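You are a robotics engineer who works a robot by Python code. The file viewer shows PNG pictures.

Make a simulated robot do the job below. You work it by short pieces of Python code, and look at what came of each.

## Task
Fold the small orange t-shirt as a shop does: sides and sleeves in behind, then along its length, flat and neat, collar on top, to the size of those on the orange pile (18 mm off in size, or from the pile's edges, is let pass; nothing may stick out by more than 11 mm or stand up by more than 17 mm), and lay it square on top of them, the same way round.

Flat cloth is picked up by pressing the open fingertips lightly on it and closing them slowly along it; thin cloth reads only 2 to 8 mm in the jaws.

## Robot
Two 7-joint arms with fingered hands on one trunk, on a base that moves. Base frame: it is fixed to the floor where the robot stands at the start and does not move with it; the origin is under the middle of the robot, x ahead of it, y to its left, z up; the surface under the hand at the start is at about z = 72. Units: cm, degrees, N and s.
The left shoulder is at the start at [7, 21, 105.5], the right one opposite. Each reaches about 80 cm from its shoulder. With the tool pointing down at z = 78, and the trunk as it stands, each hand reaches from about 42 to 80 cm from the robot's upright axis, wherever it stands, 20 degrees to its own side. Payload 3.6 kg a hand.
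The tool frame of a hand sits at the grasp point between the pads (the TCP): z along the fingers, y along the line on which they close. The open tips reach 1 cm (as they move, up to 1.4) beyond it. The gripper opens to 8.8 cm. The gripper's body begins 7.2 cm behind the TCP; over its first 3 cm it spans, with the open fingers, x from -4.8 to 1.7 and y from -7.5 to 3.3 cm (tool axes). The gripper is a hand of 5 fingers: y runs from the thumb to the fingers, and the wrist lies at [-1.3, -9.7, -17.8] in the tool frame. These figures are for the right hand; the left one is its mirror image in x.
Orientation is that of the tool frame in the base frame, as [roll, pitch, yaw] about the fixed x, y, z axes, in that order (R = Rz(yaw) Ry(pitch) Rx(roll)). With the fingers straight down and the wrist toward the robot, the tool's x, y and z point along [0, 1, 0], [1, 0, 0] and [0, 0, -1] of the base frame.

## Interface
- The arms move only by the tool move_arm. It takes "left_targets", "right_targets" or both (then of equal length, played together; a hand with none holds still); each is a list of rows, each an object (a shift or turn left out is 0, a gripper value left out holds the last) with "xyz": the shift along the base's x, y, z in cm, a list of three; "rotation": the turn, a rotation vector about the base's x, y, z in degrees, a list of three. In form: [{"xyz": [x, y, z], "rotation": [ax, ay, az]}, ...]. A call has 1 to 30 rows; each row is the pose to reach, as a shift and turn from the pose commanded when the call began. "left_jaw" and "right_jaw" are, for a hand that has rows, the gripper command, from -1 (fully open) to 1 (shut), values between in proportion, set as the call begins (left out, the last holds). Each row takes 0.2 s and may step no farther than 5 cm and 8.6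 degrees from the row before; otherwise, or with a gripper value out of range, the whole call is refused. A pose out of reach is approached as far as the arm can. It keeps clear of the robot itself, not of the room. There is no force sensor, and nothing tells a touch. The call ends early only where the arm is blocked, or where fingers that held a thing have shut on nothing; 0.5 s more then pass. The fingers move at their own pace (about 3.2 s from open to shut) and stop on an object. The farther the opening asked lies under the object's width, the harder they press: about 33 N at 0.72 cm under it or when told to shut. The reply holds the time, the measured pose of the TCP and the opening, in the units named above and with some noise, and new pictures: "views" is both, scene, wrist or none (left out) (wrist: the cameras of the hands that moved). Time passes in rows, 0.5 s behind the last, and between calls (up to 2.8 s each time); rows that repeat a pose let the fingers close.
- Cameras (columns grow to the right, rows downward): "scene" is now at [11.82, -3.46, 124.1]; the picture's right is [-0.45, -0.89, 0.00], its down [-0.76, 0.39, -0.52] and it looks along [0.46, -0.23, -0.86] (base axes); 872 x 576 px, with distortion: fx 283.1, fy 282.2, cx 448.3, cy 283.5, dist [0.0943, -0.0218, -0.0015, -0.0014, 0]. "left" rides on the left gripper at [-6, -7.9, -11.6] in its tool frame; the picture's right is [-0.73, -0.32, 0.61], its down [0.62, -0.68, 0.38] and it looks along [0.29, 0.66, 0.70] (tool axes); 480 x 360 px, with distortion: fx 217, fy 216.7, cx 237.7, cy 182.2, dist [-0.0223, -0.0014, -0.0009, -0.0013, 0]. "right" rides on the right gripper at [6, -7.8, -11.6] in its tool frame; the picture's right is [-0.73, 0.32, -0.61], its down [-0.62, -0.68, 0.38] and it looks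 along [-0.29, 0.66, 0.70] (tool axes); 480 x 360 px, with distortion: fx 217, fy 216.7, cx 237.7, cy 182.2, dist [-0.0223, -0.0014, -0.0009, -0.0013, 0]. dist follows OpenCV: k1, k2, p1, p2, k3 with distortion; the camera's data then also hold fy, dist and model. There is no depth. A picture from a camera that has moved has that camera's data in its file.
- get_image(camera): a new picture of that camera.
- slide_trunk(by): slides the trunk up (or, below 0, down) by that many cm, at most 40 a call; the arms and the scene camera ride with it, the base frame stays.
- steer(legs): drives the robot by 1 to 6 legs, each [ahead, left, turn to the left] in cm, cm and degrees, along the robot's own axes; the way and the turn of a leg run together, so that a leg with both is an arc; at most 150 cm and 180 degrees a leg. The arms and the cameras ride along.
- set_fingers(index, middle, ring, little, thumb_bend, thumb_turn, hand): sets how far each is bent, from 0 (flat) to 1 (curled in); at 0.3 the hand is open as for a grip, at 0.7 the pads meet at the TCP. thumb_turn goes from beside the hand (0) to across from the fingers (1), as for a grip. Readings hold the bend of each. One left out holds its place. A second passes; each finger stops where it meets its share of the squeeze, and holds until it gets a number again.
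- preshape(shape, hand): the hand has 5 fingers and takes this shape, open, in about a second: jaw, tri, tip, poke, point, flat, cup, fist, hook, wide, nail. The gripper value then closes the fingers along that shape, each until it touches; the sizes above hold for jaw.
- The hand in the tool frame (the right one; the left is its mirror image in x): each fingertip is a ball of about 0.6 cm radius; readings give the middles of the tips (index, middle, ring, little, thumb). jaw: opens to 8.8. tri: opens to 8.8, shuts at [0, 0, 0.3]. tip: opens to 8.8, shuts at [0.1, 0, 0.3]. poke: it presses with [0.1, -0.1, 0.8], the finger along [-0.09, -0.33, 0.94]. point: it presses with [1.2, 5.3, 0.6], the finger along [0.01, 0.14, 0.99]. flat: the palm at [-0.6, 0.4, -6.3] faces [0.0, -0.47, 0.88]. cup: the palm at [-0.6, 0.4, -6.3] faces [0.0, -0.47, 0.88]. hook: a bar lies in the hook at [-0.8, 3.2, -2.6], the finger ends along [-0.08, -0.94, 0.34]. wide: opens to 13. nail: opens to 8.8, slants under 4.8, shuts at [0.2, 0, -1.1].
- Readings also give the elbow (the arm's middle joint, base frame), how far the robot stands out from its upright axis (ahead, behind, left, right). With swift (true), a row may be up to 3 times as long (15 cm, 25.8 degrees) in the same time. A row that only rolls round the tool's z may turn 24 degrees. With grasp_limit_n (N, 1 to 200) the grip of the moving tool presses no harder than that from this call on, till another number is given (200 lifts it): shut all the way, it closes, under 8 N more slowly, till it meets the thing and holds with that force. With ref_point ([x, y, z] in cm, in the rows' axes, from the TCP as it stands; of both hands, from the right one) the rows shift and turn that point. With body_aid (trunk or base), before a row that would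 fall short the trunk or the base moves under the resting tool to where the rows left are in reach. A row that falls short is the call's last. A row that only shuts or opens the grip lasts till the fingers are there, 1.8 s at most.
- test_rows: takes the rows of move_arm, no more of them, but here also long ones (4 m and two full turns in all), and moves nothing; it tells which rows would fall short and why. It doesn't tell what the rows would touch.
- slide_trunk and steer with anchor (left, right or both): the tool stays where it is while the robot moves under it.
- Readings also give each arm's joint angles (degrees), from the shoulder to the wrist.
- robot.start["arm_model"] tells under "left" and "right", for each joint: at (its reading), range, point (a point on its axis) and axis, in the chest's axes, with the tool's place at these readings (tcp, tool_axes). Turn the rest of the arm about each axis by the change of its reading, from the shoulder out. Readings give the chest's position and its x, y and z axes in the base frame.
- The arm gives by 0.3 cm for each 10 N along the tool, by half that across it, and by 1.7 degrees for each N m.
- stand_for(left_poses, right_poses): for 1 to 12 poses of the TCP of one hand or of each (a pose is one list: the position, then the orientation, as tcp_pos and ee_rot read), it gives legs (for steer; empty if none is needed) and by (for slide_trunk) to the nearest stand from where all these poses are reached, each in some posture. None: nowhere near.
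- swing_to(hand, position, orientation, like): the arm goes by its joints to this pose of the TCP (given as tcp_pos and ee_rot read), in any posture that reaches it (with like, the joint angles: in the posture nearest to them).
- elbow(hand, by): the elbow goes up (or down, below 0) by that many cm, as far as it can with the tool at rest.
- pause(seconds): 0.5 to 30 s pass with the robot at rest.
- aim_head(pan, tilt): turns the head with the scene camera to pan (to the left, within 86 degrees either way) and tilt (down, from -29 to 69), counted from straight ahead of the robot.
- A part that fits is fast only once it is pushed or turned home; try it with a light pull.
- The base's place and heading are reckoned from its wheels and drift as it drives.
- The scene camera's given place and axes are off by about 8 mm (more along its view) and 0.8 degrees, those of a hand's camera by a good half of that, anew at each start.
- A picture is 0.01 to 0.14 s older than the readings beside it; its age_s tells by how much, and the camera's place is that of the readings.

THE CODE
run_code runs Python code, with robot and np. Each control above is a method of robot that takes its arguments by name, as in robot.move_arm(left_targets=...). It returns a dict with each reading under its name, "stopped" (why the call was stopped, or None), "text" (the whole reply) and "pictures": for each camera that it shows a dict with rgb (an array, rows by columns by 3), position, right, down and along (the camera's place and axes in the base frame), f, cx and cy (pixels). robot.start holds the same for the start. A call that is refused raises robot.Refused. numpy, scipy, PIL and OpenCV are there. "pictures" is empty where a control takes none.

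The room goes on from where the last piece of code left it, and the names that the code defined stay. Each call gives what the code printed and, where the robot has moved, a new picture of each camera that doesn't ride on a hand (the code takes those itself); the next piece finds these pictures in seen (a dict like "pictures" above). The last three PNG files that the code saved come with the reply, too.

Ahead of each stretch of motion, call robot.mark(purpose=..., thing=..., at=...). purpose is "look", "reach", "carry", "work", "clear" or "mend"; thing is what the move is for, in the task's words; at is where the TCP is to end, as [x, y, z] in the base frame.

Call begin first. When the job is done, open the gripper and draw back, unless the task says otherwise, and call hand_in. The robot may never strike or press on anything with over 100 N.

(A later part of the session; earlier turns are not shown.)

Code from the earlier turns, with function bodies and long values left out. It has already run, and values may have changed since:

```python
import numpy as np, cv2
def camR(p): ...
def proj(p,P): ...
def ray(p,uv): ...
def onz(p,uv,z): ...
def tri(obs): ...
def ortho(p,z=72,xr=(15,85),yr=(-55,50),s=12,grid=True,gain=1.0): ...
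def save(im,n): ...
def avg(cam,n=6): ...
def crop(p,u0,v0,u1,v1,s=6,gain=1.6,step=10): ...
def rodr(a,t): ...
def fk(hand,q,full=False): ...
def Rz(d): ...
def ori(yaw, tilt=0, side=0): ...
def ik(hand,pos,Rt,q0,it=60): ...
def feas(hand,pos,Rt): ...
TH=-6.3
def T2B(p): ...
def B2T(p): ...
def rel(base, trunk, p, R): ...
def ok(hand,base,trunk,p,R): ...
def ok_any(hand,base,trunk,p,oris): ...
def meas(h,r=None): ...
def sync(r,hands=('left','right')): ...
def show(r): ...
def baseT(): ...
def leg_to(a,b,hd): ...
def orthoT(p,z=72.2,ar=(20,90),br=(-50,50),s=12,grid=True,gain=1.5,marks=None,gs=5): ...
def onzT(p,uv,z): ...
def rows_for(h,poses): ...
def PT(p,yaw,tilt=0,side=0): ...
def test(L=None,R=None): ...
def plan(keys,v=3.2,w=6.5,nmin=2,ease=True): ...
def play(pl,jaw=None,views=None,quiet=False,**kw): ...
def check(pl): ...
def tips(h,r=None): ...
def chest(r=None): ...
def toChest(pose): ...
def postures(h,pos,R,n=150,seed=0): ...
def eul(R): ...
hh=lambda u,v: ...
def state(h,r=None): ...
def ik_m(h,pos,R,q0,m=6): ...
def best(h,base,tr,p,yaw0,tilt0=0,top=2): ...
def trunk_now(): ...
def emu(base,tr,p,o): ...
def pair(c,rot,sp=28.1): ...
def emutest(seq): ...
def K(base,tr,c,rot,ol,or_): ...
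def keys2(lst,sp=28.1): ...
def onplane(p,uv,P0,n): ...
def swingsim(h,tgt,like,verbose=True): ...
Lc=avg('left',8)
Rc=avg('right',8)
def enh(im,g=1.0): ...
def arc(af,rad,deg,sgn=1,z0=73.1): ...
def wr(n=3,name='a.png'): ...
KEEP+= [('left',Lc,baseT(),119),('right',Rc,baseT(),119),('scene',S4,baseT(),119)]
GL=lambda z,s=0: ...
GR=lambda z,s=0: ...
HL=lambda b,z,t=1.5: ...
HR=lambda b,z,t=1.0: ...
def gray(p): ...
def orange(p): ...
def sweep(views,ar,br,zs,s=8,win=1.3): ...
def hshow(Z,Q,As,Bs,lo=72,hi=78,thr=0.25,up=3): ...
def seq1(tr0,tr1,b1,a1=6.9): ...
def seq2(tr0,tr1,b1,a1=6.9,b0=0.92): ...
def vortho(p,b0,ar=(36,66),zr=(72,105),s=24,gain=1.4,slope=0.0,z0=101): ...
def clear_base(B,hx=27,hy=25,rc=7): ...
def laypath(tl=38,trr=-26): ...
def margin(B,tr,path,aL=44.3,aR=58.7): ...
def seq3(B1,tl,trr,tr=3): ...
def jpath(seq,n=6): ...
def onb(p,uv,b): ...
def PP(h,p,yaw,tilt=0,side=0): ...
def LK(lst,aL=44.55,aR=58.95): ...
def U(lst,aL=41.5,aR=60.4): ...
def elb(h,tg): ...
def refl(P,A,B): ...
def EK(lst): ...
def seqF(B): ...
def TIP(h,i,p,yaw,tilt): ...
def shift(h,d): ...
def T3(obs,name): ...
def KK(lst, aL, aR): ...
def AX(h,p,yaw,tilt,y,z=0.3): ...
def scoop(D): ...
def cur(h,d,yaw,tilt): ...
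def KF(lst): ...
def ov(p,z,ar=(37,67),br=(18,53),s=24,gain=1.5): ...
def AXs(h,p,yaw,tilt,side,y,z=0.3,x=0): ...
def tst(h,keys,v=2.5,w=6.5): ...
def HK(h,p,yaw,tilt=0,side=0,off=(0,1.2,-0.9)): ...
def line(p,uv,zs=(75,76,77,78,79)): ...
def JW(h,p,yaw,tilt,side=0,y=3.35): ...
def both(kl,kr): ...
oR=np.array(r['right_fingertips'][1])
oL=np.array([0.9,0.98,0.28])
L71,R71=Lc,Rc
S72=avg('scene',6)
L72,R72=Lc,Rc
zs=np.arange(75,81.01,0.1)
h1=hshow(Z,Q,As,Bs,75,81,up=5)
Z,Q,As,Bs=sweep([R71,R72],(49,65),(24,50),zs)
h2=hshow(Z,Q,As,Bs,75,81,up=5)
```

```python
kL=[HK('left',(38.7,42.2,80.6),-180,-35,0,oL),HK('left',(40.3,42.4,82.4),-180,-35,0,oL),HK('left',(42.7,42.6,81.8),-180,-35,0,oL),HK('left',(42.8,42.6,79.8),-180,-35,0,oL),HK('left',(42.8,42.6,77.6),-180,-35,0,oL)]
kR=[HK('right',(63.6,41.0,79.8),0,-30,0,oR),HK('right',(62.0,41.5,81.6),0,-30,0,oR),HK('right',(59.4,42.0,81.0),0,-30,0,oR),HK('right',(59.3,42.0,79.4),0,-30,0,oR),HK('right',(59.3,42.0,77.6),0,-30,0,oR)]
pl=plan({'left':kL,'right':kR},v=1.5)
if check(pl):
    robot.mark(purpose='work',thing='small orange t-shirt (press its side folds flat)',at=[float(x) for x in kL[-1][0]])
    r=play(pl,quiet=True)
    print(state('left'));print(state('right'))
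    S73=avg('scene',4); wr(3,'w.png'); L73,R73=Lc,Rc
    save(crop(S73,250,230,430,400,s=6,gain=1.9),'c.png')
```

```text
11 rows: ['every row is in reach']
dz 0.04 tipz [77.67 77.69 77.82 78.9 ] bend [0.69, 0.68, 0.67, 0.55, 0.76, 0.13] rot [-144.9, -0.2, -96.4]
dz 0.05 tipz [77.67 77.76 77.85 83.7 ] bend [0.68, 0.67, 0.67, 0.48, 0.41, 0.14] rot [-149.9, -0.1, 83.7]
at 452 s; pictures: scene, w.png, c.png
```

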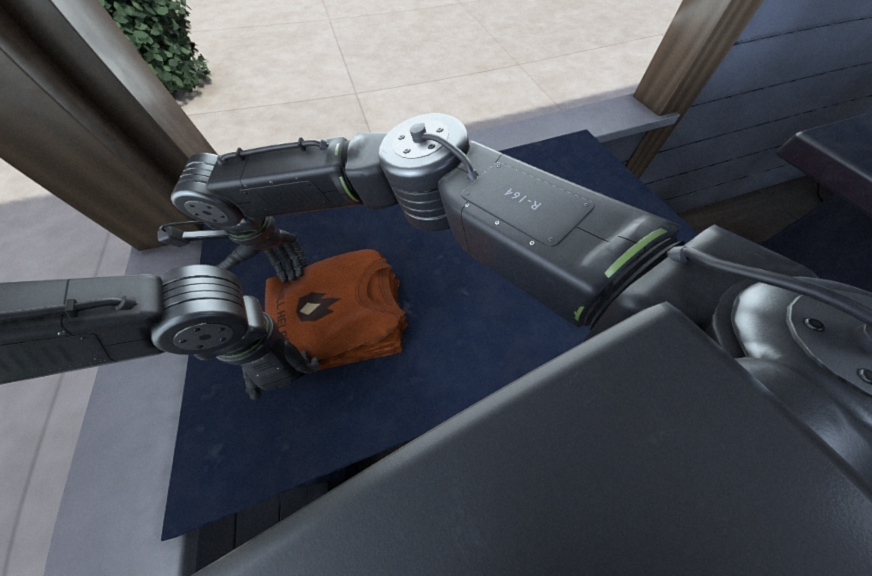

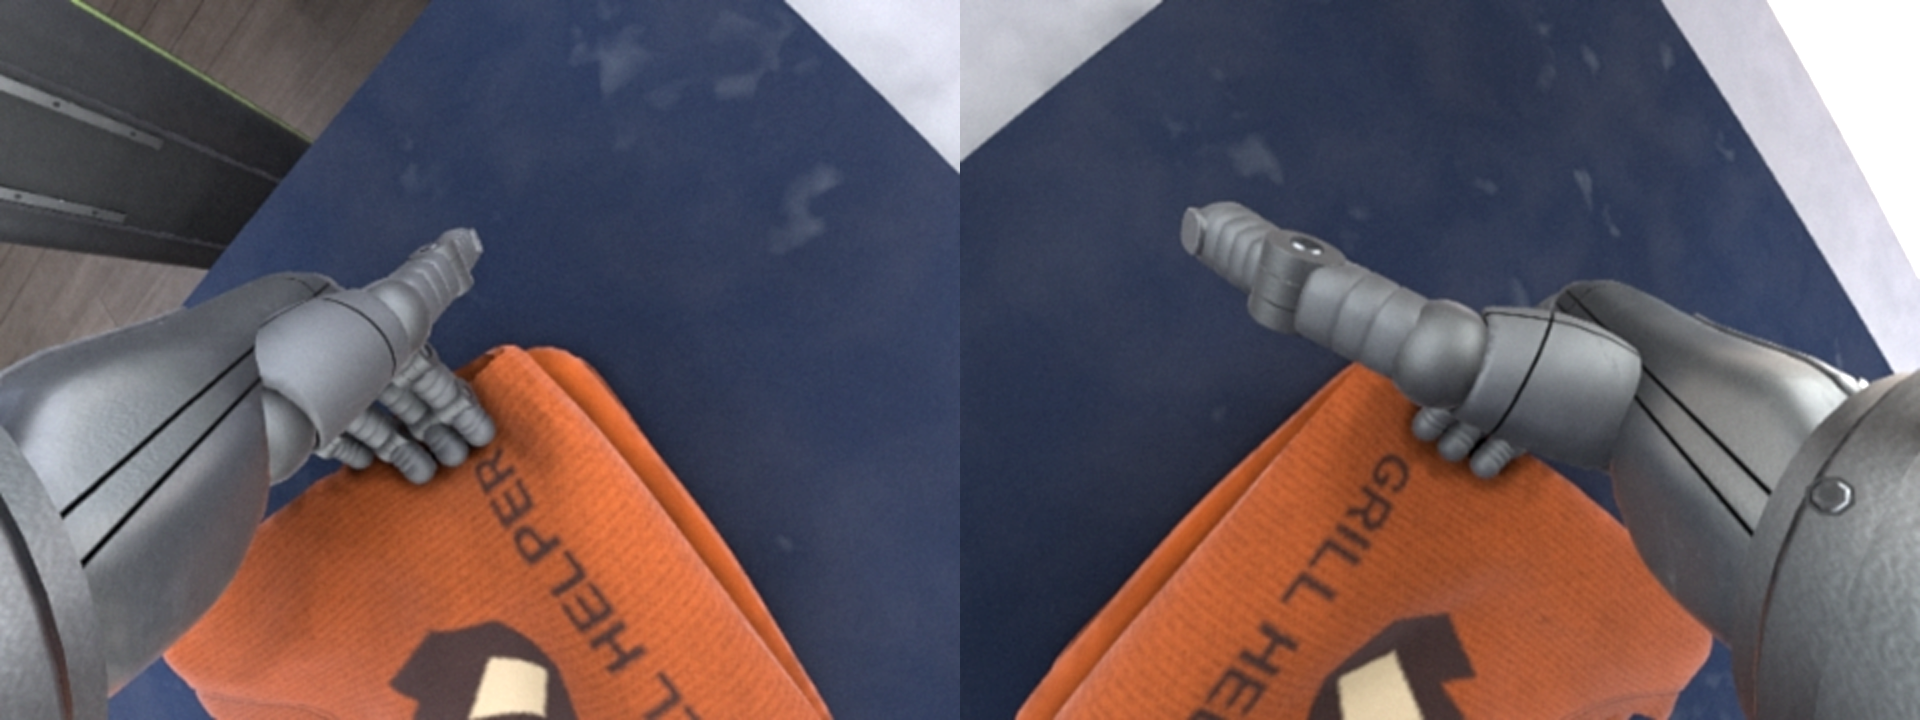

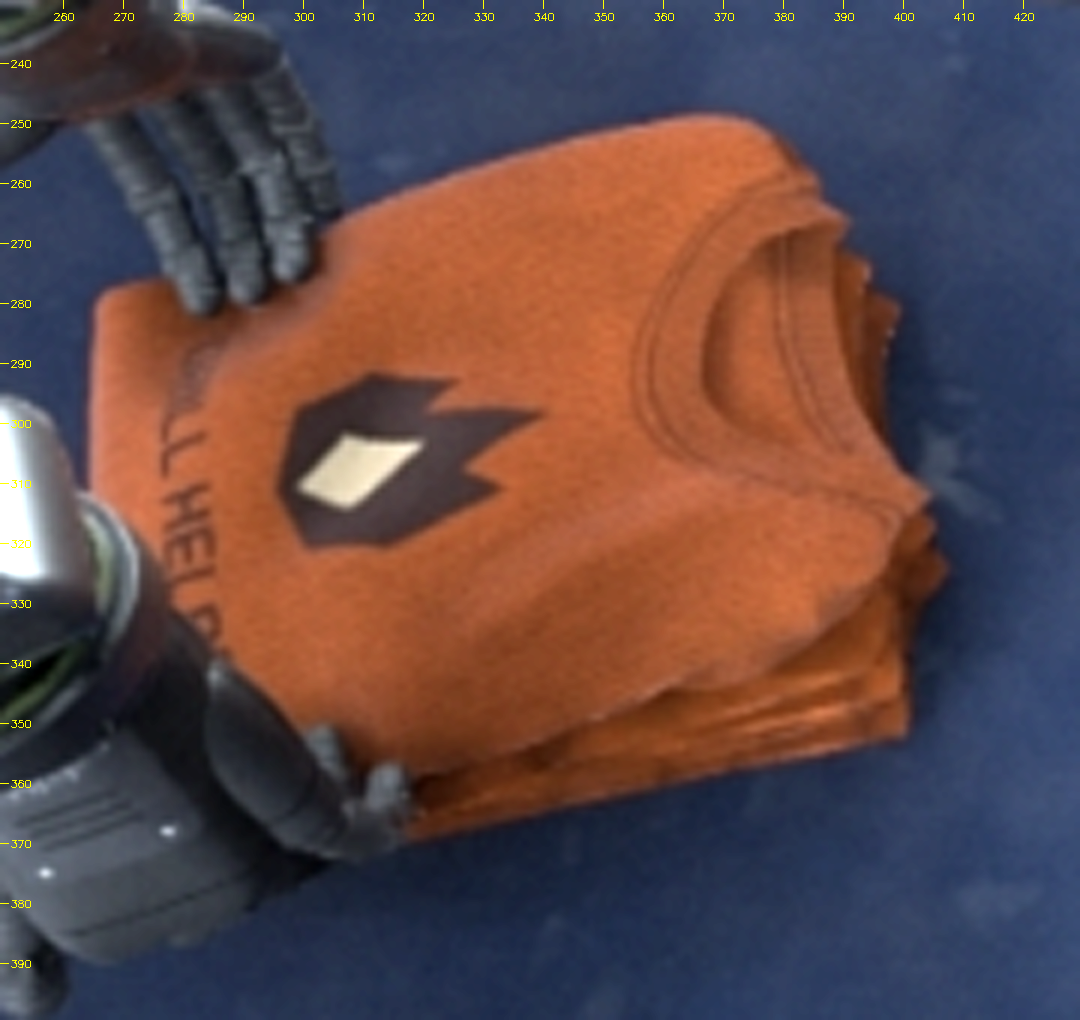

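```python
kL=[HK('left',(42.8,42.6,77.05),-180,-35,0,oL)]
kR=[HK('right',(59.3,42.0,77.0),0,-30,0,oR)]
r=play(plan({'left':kL,'right':kR},v=1.5),quiet=True)
print(state('left'));print(state('right'))
```

```text
dz 0.22 tipz [77.37 77.46 77.46 78.54] bend [0.7, 0.7, 0.68, 0.55, 0.76, 0.13] rot [-145.0, -0.2, -96.3]
dz 0.26 tipz [77.33 77.49 77.53 83.32] bend [0.7, 0.69, 0.68, 0.39, 0.41, 0.14] rot [-150.0, -0.2, 83.6]
at 456 s; pictures: scene
```

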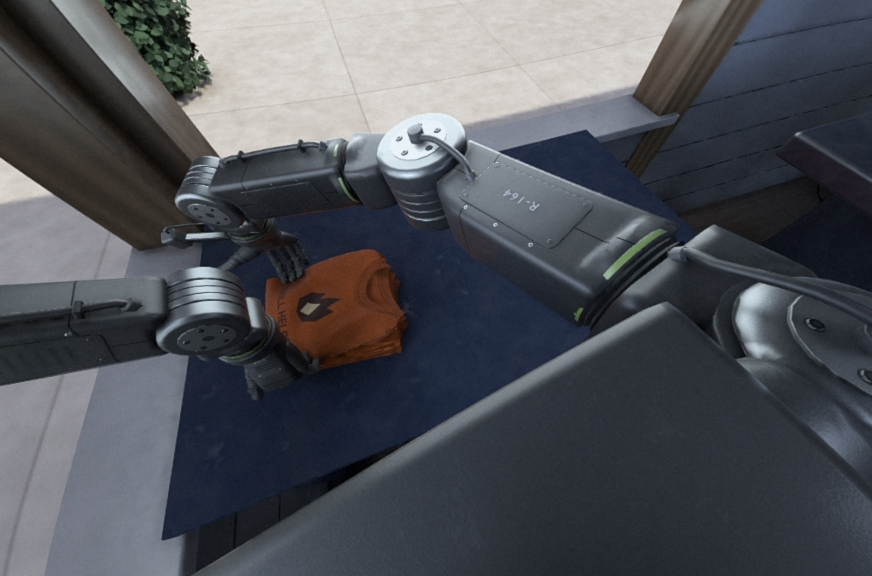

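```python
kL=[HK('left',(42.8,42.6,80.0),-180,-35,0,oL),HK('left',(42.7,41.0,82.2),-180,-35,0,oL),HK('left',(42.6,37.5,82.6),-180,-35,0,oL)]
kR=[HK('right',(59.3,42.0,80.0),0,-30,0,oR),HK('right',(59.2,40.5,82.2),0,-30,0,oR),HK('right',(59.1,37.0,82.6),0,-30,0,oR)]
pl=plan({'left':kL,'right':kR},v=2.0)
if check(pl):
    r=play(pl,quiet=True)
    S74=avg('scene',4); wr(4,'w.png'); L74,R74=Lc,Rc
    zs=np.arange(75,82.01,0.1)
    Z,Q,As,Bs=sweep([L74,R74],(38,65),(22,50),zs); save(hshow(Z,Q,As,Bs,75,82,up=4),'h.png')
```

```text
7 rows: ['every row is in reach']
at 458 s; pictures: scene, w.png, h.png
```

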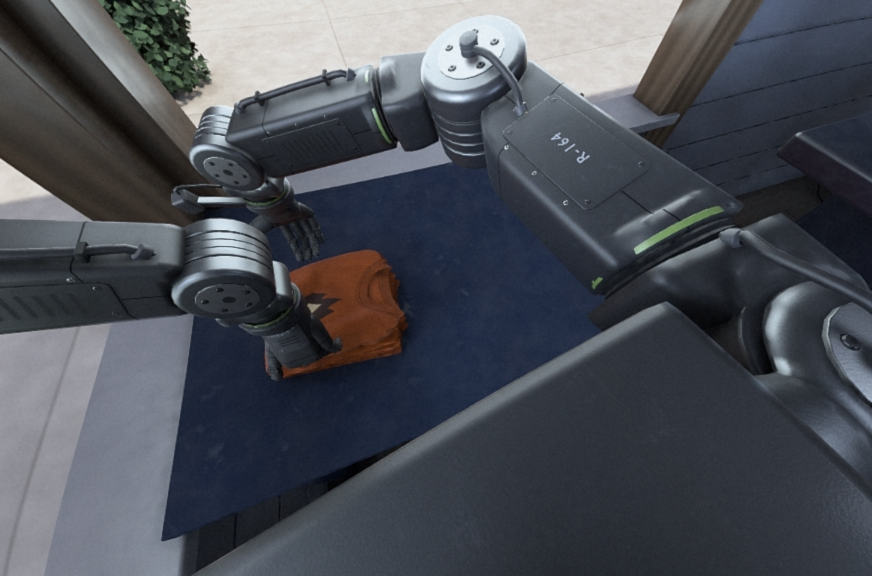

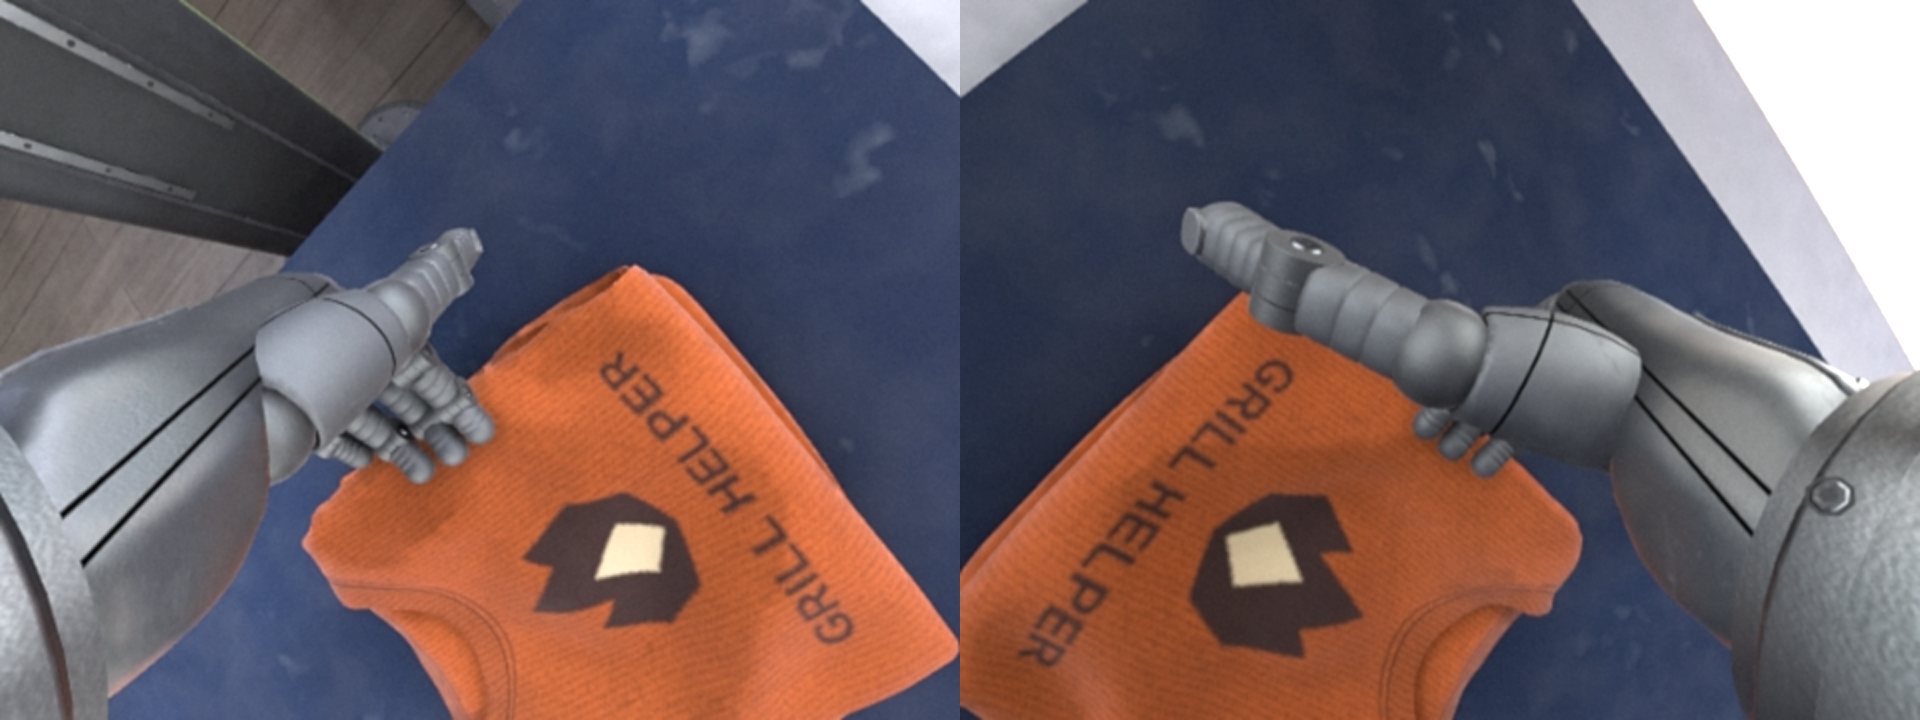

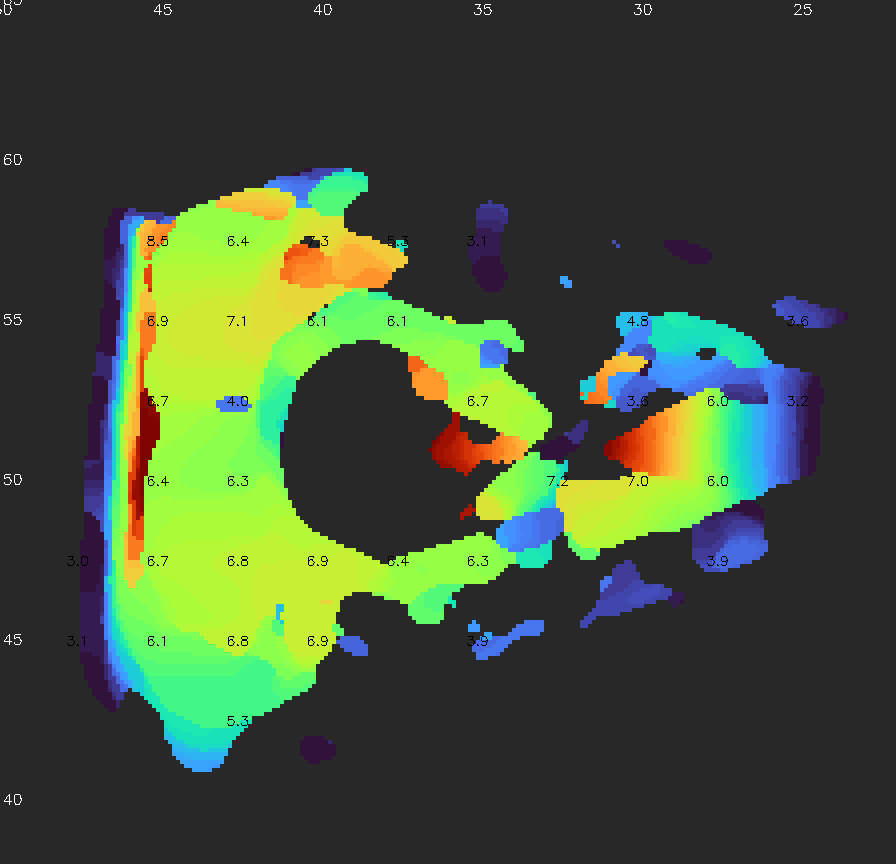

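```python
def pk(h,a,b,z): return HK(h,(a,b,z),-180,-35,0,oL) if h=='left' else HK(h,(a,b,z),0,-30,0,oR)
def press(Lp,Rp,z=77.3,prev=None,up=81.3):
    keys={}
    for h,p,i in (('left',Lp,0),('right',Rp,1)):
        if p is None: continue
        k=[]
        if prev is not None:
            q=prev[i]; k+= [pk(h,q[0],q[1],up-1.3),pk(h,(q[0]+p[0])/2,(q[1]+p[1])/2,up)]
        k+=[pk(h,p[0],p[1],up-1.3),pk(h,p[0],p[1],z)]; keys[h]=k
    pl=plan(keys,v=1.7)
    r=play(pl,quiet=True)
    for h in keys: print(h,state(h))
    return (Lp,Rp)
robot.mark(purpose='work',thing='small orange t-shirt (press its side folds flat)',at=[float(x) for x in pk('left',42.4,28,77.3)[0]])
pv=press((42.5,37.5),(59.1,37.0),77.3,None,81.8)
pv=press((42.3,32.7),(58.9,32.3),77.3,pv,81.8)
S75=avg('scene',3); wr(2,'w.png'); save(crop(S75,250,230,430,400,s=6,gain=1.9),'c.png')
```

```text
left dz 0.13 tipz [77.61 77.67 77.61 78.69] bend [0.7, 0.7, 0.68, 0.55, 0.76, 0.13] rot [-144.9, -0.2, -96.4]
right dz 0.16 tipz [77.49 77.56 77.73 83.51] bend [0.69, 0.68, 0.68, 0.39, 0.41, 0.14] rot [-150.0, -0.1, 83.6]
left dz 0.12 tipz [77.49 77.65 77.6  78.7 ] bend [0.7, 0.7, 0.68, 0.55, 0.76, 0.13] rot [-145.0, -0.1, -96.4]
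right dz 0.20 tipz [77.53 77.6  77.77 83.56] bend [0.7, 0.69, 0.68, 0.39, 0.41, 0.14] rot [-150.0, -0.2, 83.7]
at 462 s; pictures: scene, w.png, c.png
```

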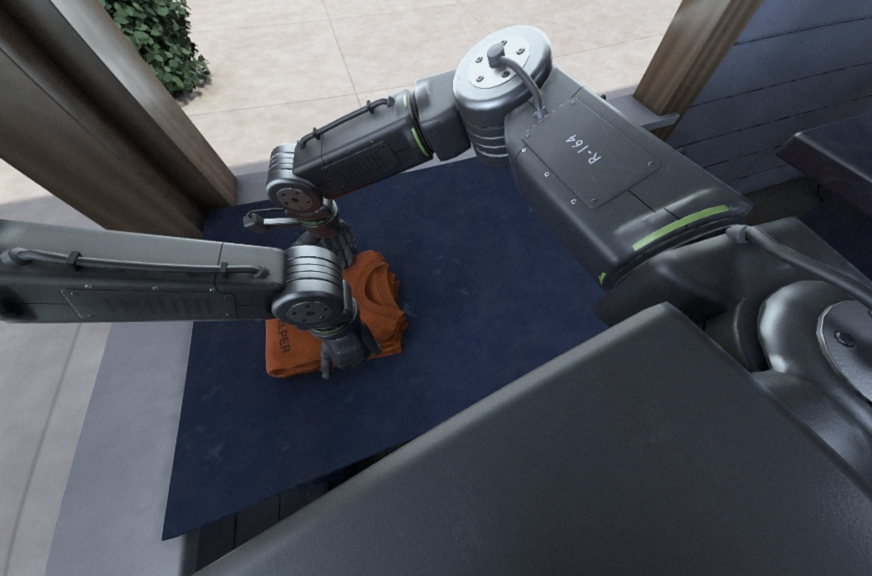

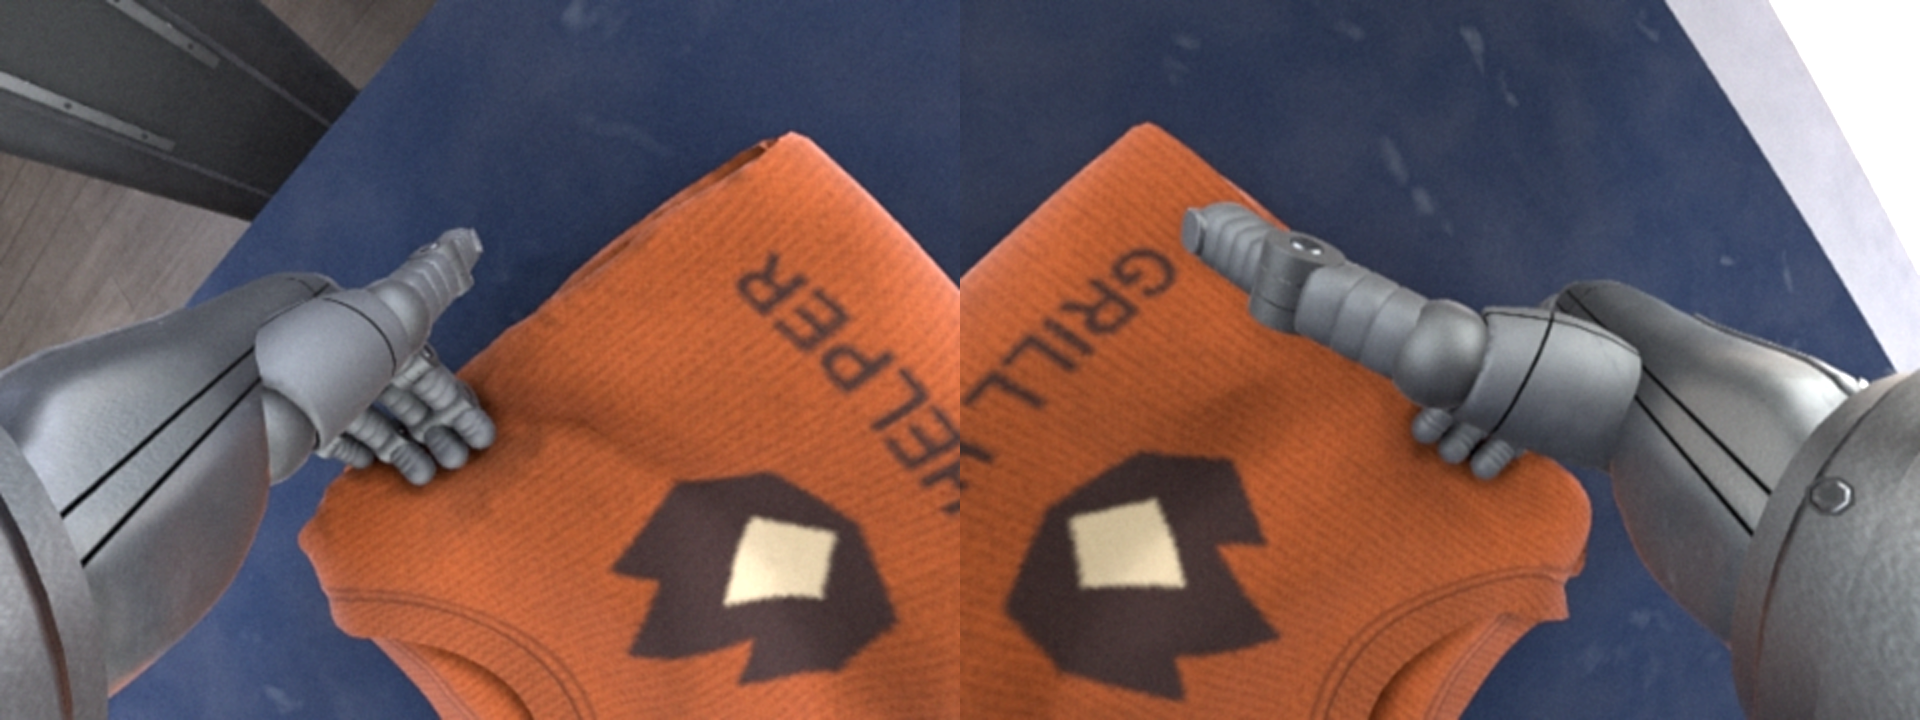

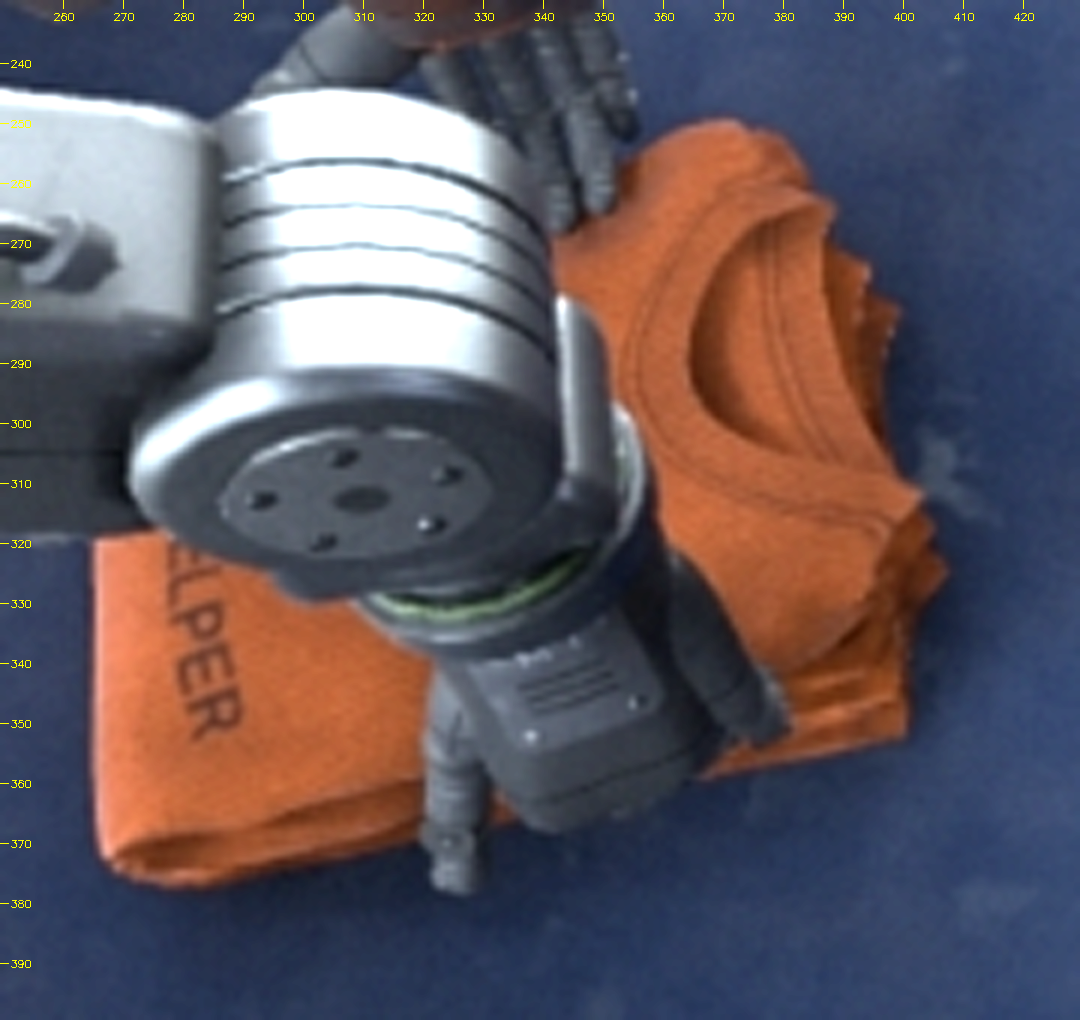

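```python
pv=press((42.9,28.3),(58.2,28.0),77.2,pv,81.8)
kL=[pk('left',42.9,28.3,80.5),pk('left',43.8,30,83),pk('left',44.5,33.0,83.5)]
kR=[pk('right',58.2,28.0,80.5),pk('right',57.6,29.7,83),pk('right',57.0,32.7,83.5)]
pl=plan({'left':kL,'right':kR},v=2.0)
if check(pl):
    r=play(pl,quiet=True)
    S76=avg('scene',4); wr(4,'w.png'); L76,R76=Lc,Rc
    Z,Q,As,Bs=sweep([L76,R76],(38,65),(22,50),zs); save(hshow(Z,Q,As,Bs,75,82,up=4),'h.png')
    save(crop(S76,250,230,430,400,s=6,gain=1.9),'c.png')
```

```text
left dz 0.17 tipz [77.66 77.6  77.55 78.66] bend [0.7, 0.7, 0.68, 0.55, 0.76, 0.13] rot [-145.0, 0.0, -96.3]
right dz 0.23 tipz [77.57 77.62 77.69 83.49] bend [0.7, 0.69, 0.67, 0.39, 0.41, 0.14] rot [-150.0, -0.2, 83.7]
7 rows: ['every row is in reach']
at 466 s; pictures: scene, w.png, h.png, c.png
```

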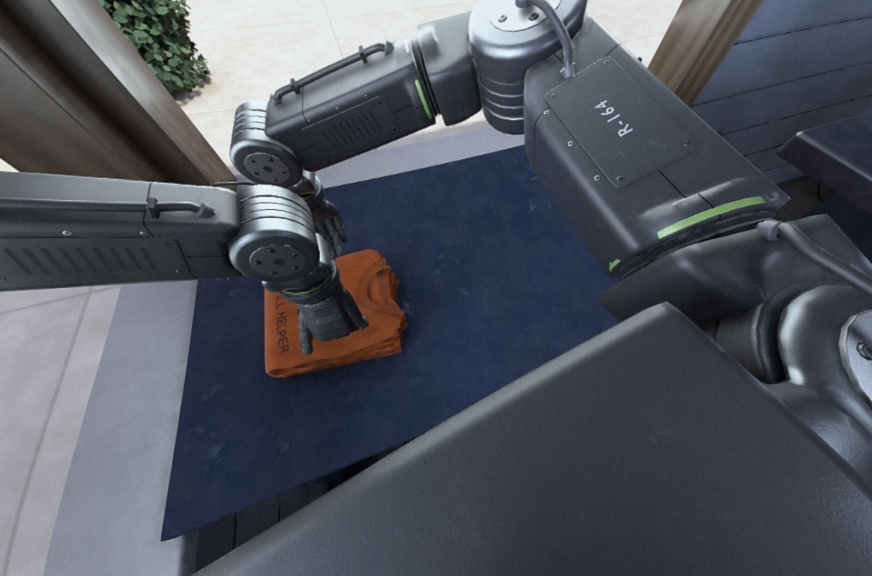

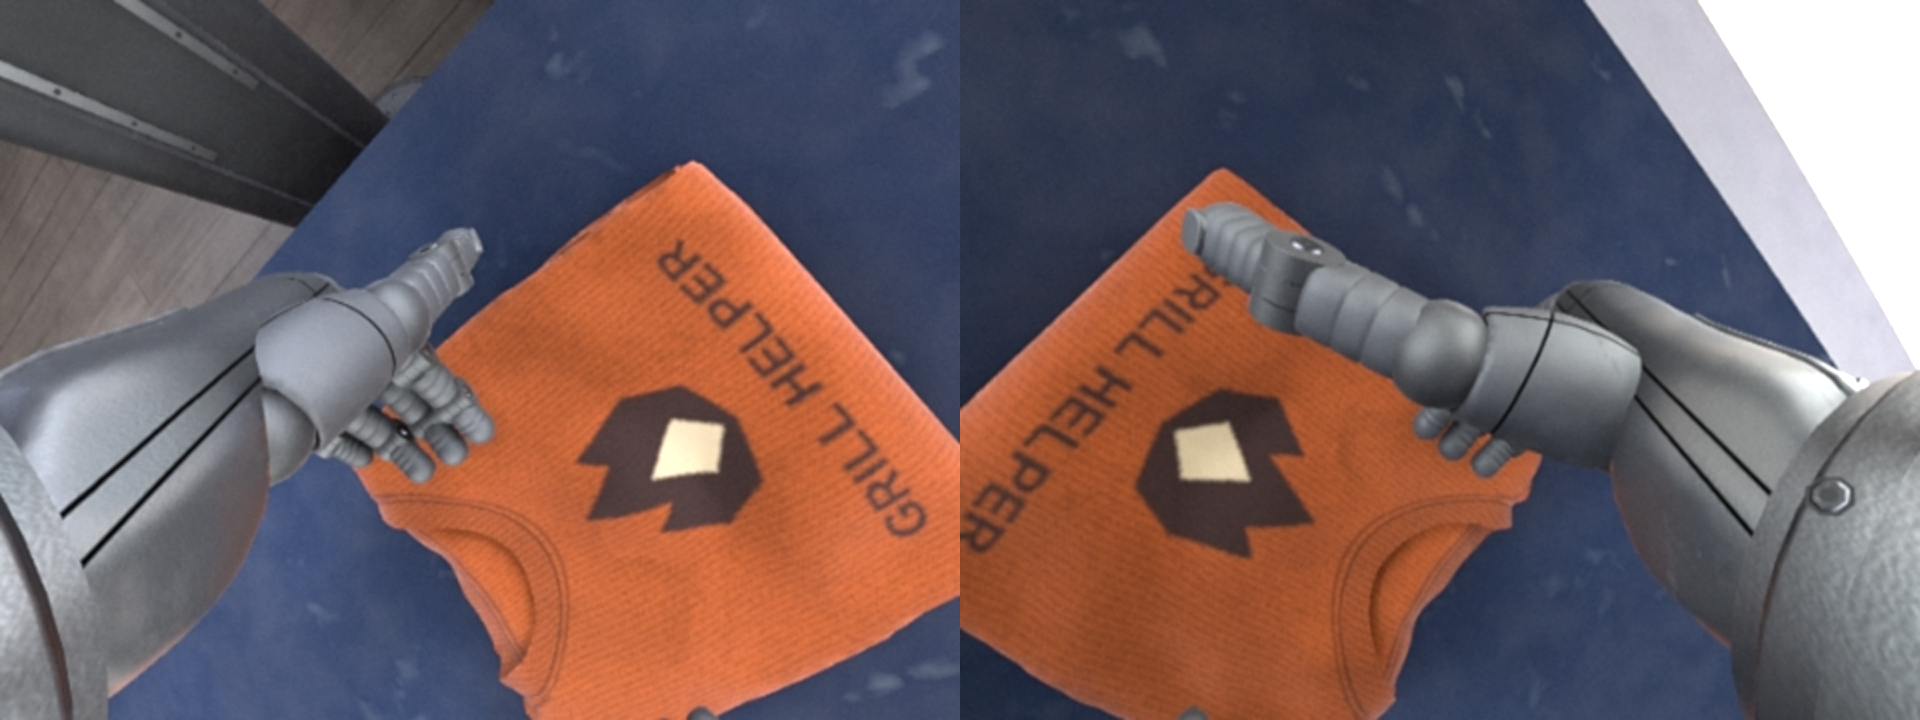

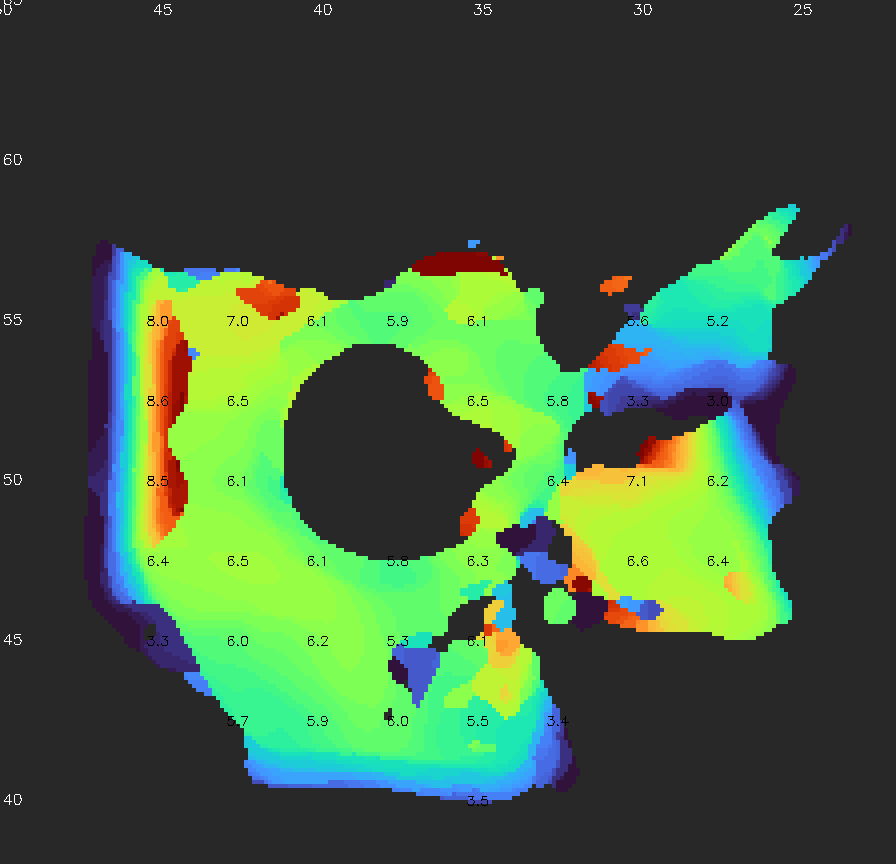

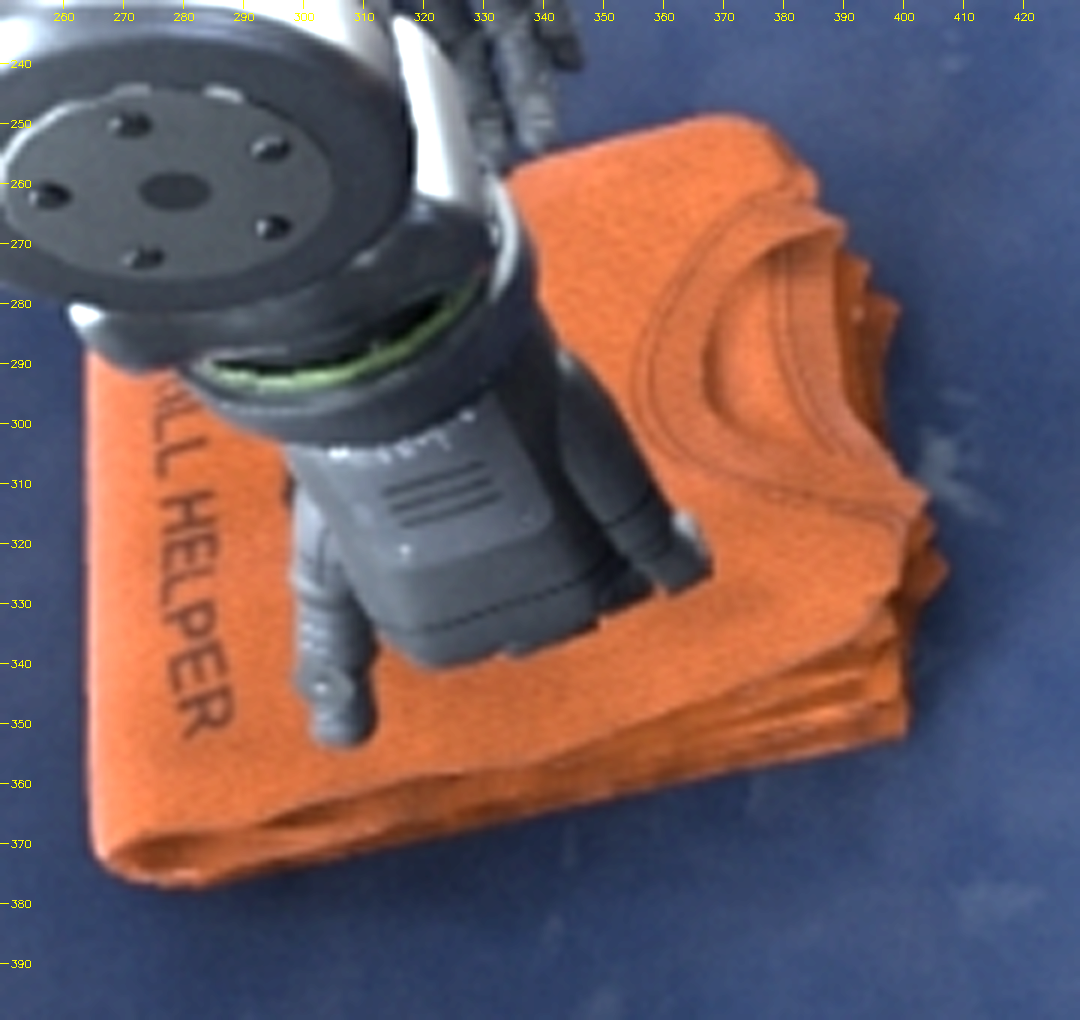

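```python
print(len(KEEP))
def tex(p,z,ar,br,s=10):
    As=np.arange(ar[1],ar[0],-1/s);Bs=np.arange(br[1],br[0],-1/s);A,B=np.meshgrid(As,Bs,indexing='ij')
    P=np.stack([A,B,np.full_like(A,z)],-1)@Rz(TH).T
    uv=proj(p,P).astype(np.float32)
    im=cv2.remap(p['rgb'],uv[...,0],uv[...,1],cv2.INTER_CUBIC)
    return im
ims=[np.clip(tex(p,72.0,(30,75),(15,66),s=12)*2.0,0,255).astype(np.uint8) for p in (L74,R74,L76,R76,L72,R72)]
save(np.vstack([np.hstack(ims[0::2]),np.hstack(ims[1::2])]),'t.png')
```

```text
188
at 466 s; pictures: t.png
```

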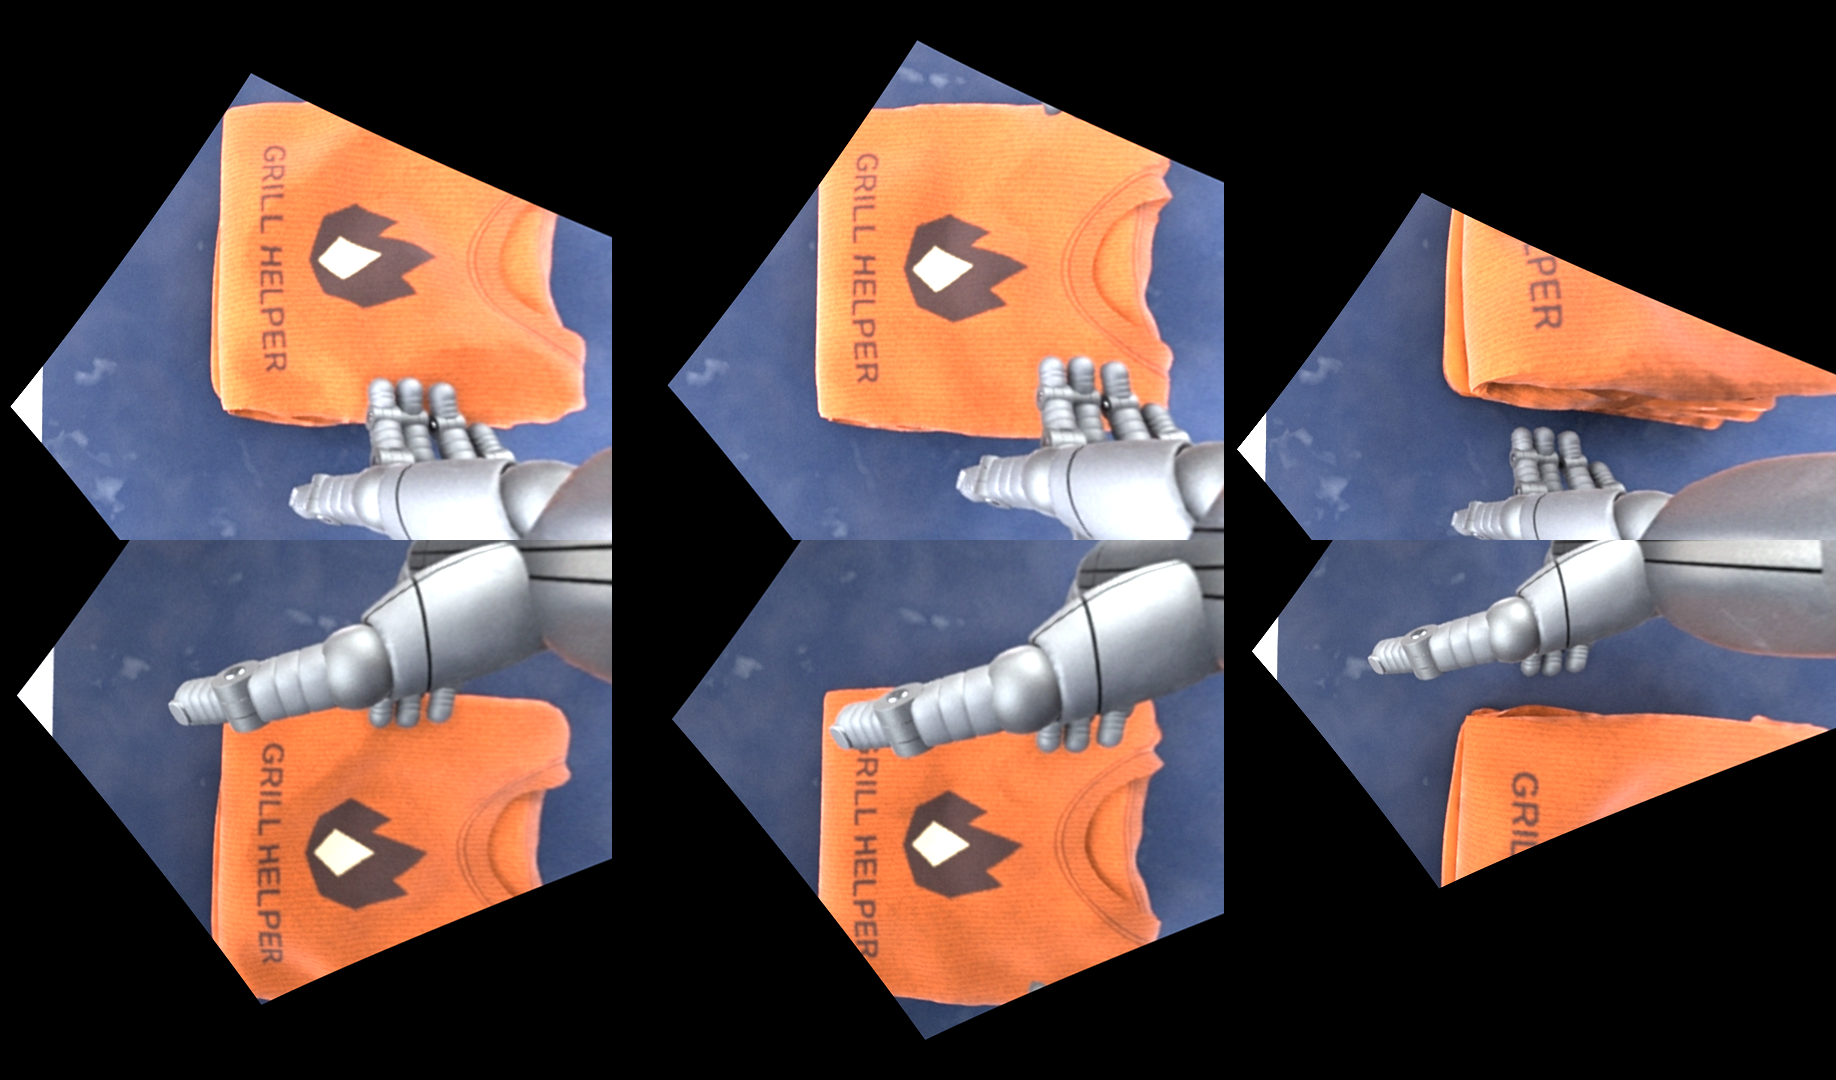

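```python
def press(Lp,Rp,z=77.3,prev=None,up=81.0):
    keys={}
    for h,p,i in (('left',Lp,0),('right',Rp,1)):
        if p is None: continue
        k=[]
        if prev is not None:
            q=prev[i]; k+= [pk(h,q[0],q[1],up-1.0),pk(h,(q[0]+p[0])/2,(q[1]+p[1])/2,up)]
        k+=[pk(h,p[0],p[1],up-1.0),pk(h,p[0],p[1],z)]; keys[h]=k
    pl=plan(keys,v=1.8)
    assert check(pl)
    r=play(pl,quiet=True)
    for h in keys: print(h,state(h))
    assert not r['stopped']
    return (Lp,Rp)
robot.mark(purpose='work',thing='small orange t-shirt (press its top and the fold flat)',at=[float(x) for x in pk('left',46.5,44.6,77.2)[0]])
pv=press((46.5,30.3),(59.2,30.2),77.2,None,81.5)
pv=press((46.6,38.0),(59.4,39.5),77.2,pv,81.3)
pv=press((46.7,44.7),(59.5,44.5),77.1,pv,81.3)
S77=avg('scene',3); wr(2,'w.png')
```

```text
7 rows: ['every row is in reach']
left dz 0.12 tipz [77.4  77.57 77.5  78.61] bend [0.69, 0.7, 0.68, 0.56, 0.76, 0.13] rot [-145.1, -0.1, -96.4]
right dz 0.25 tipz [77.52 77.58 77.75 83.51] bend [0.7, 0.69, 0.68, 0.39, 0.41, 0.14] rot [-150.0, -0.2, 83.6]
11 rows: ['every row is in reach']
left dz 0.20 tipz [77.61 77.55 77.59 78.68] bend [0.7, 0.7, 0.67, 0.56, 0.76, 0.13] rot [-145.1, -0.2, -96.4]
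right dz 0.18 tipz [77.52 77.51 77.6  83.43] bend [0.69, 0.69, 0.67, 0.39, 0.41, 0.14] rot [-150.0, -0.1, 83.6]
10 rows: ['every row is in reach']
left dz 0.20 tipz [77.34 77.45 77.57 78.58] bend [0.69, 0.7, 0.69, 0.56, 0.76, 0.13] rot [-145.1, -0.2, -96.3]
right dz 0.19 tipz [77.4  77.42 77.51 83.34] bend [0.7, 0.69, 0.67, 0.39, 0.41, 0.14] rot [-150.0, -0.1, 83.6]
at 473 s; pictures: scene, w.png
```

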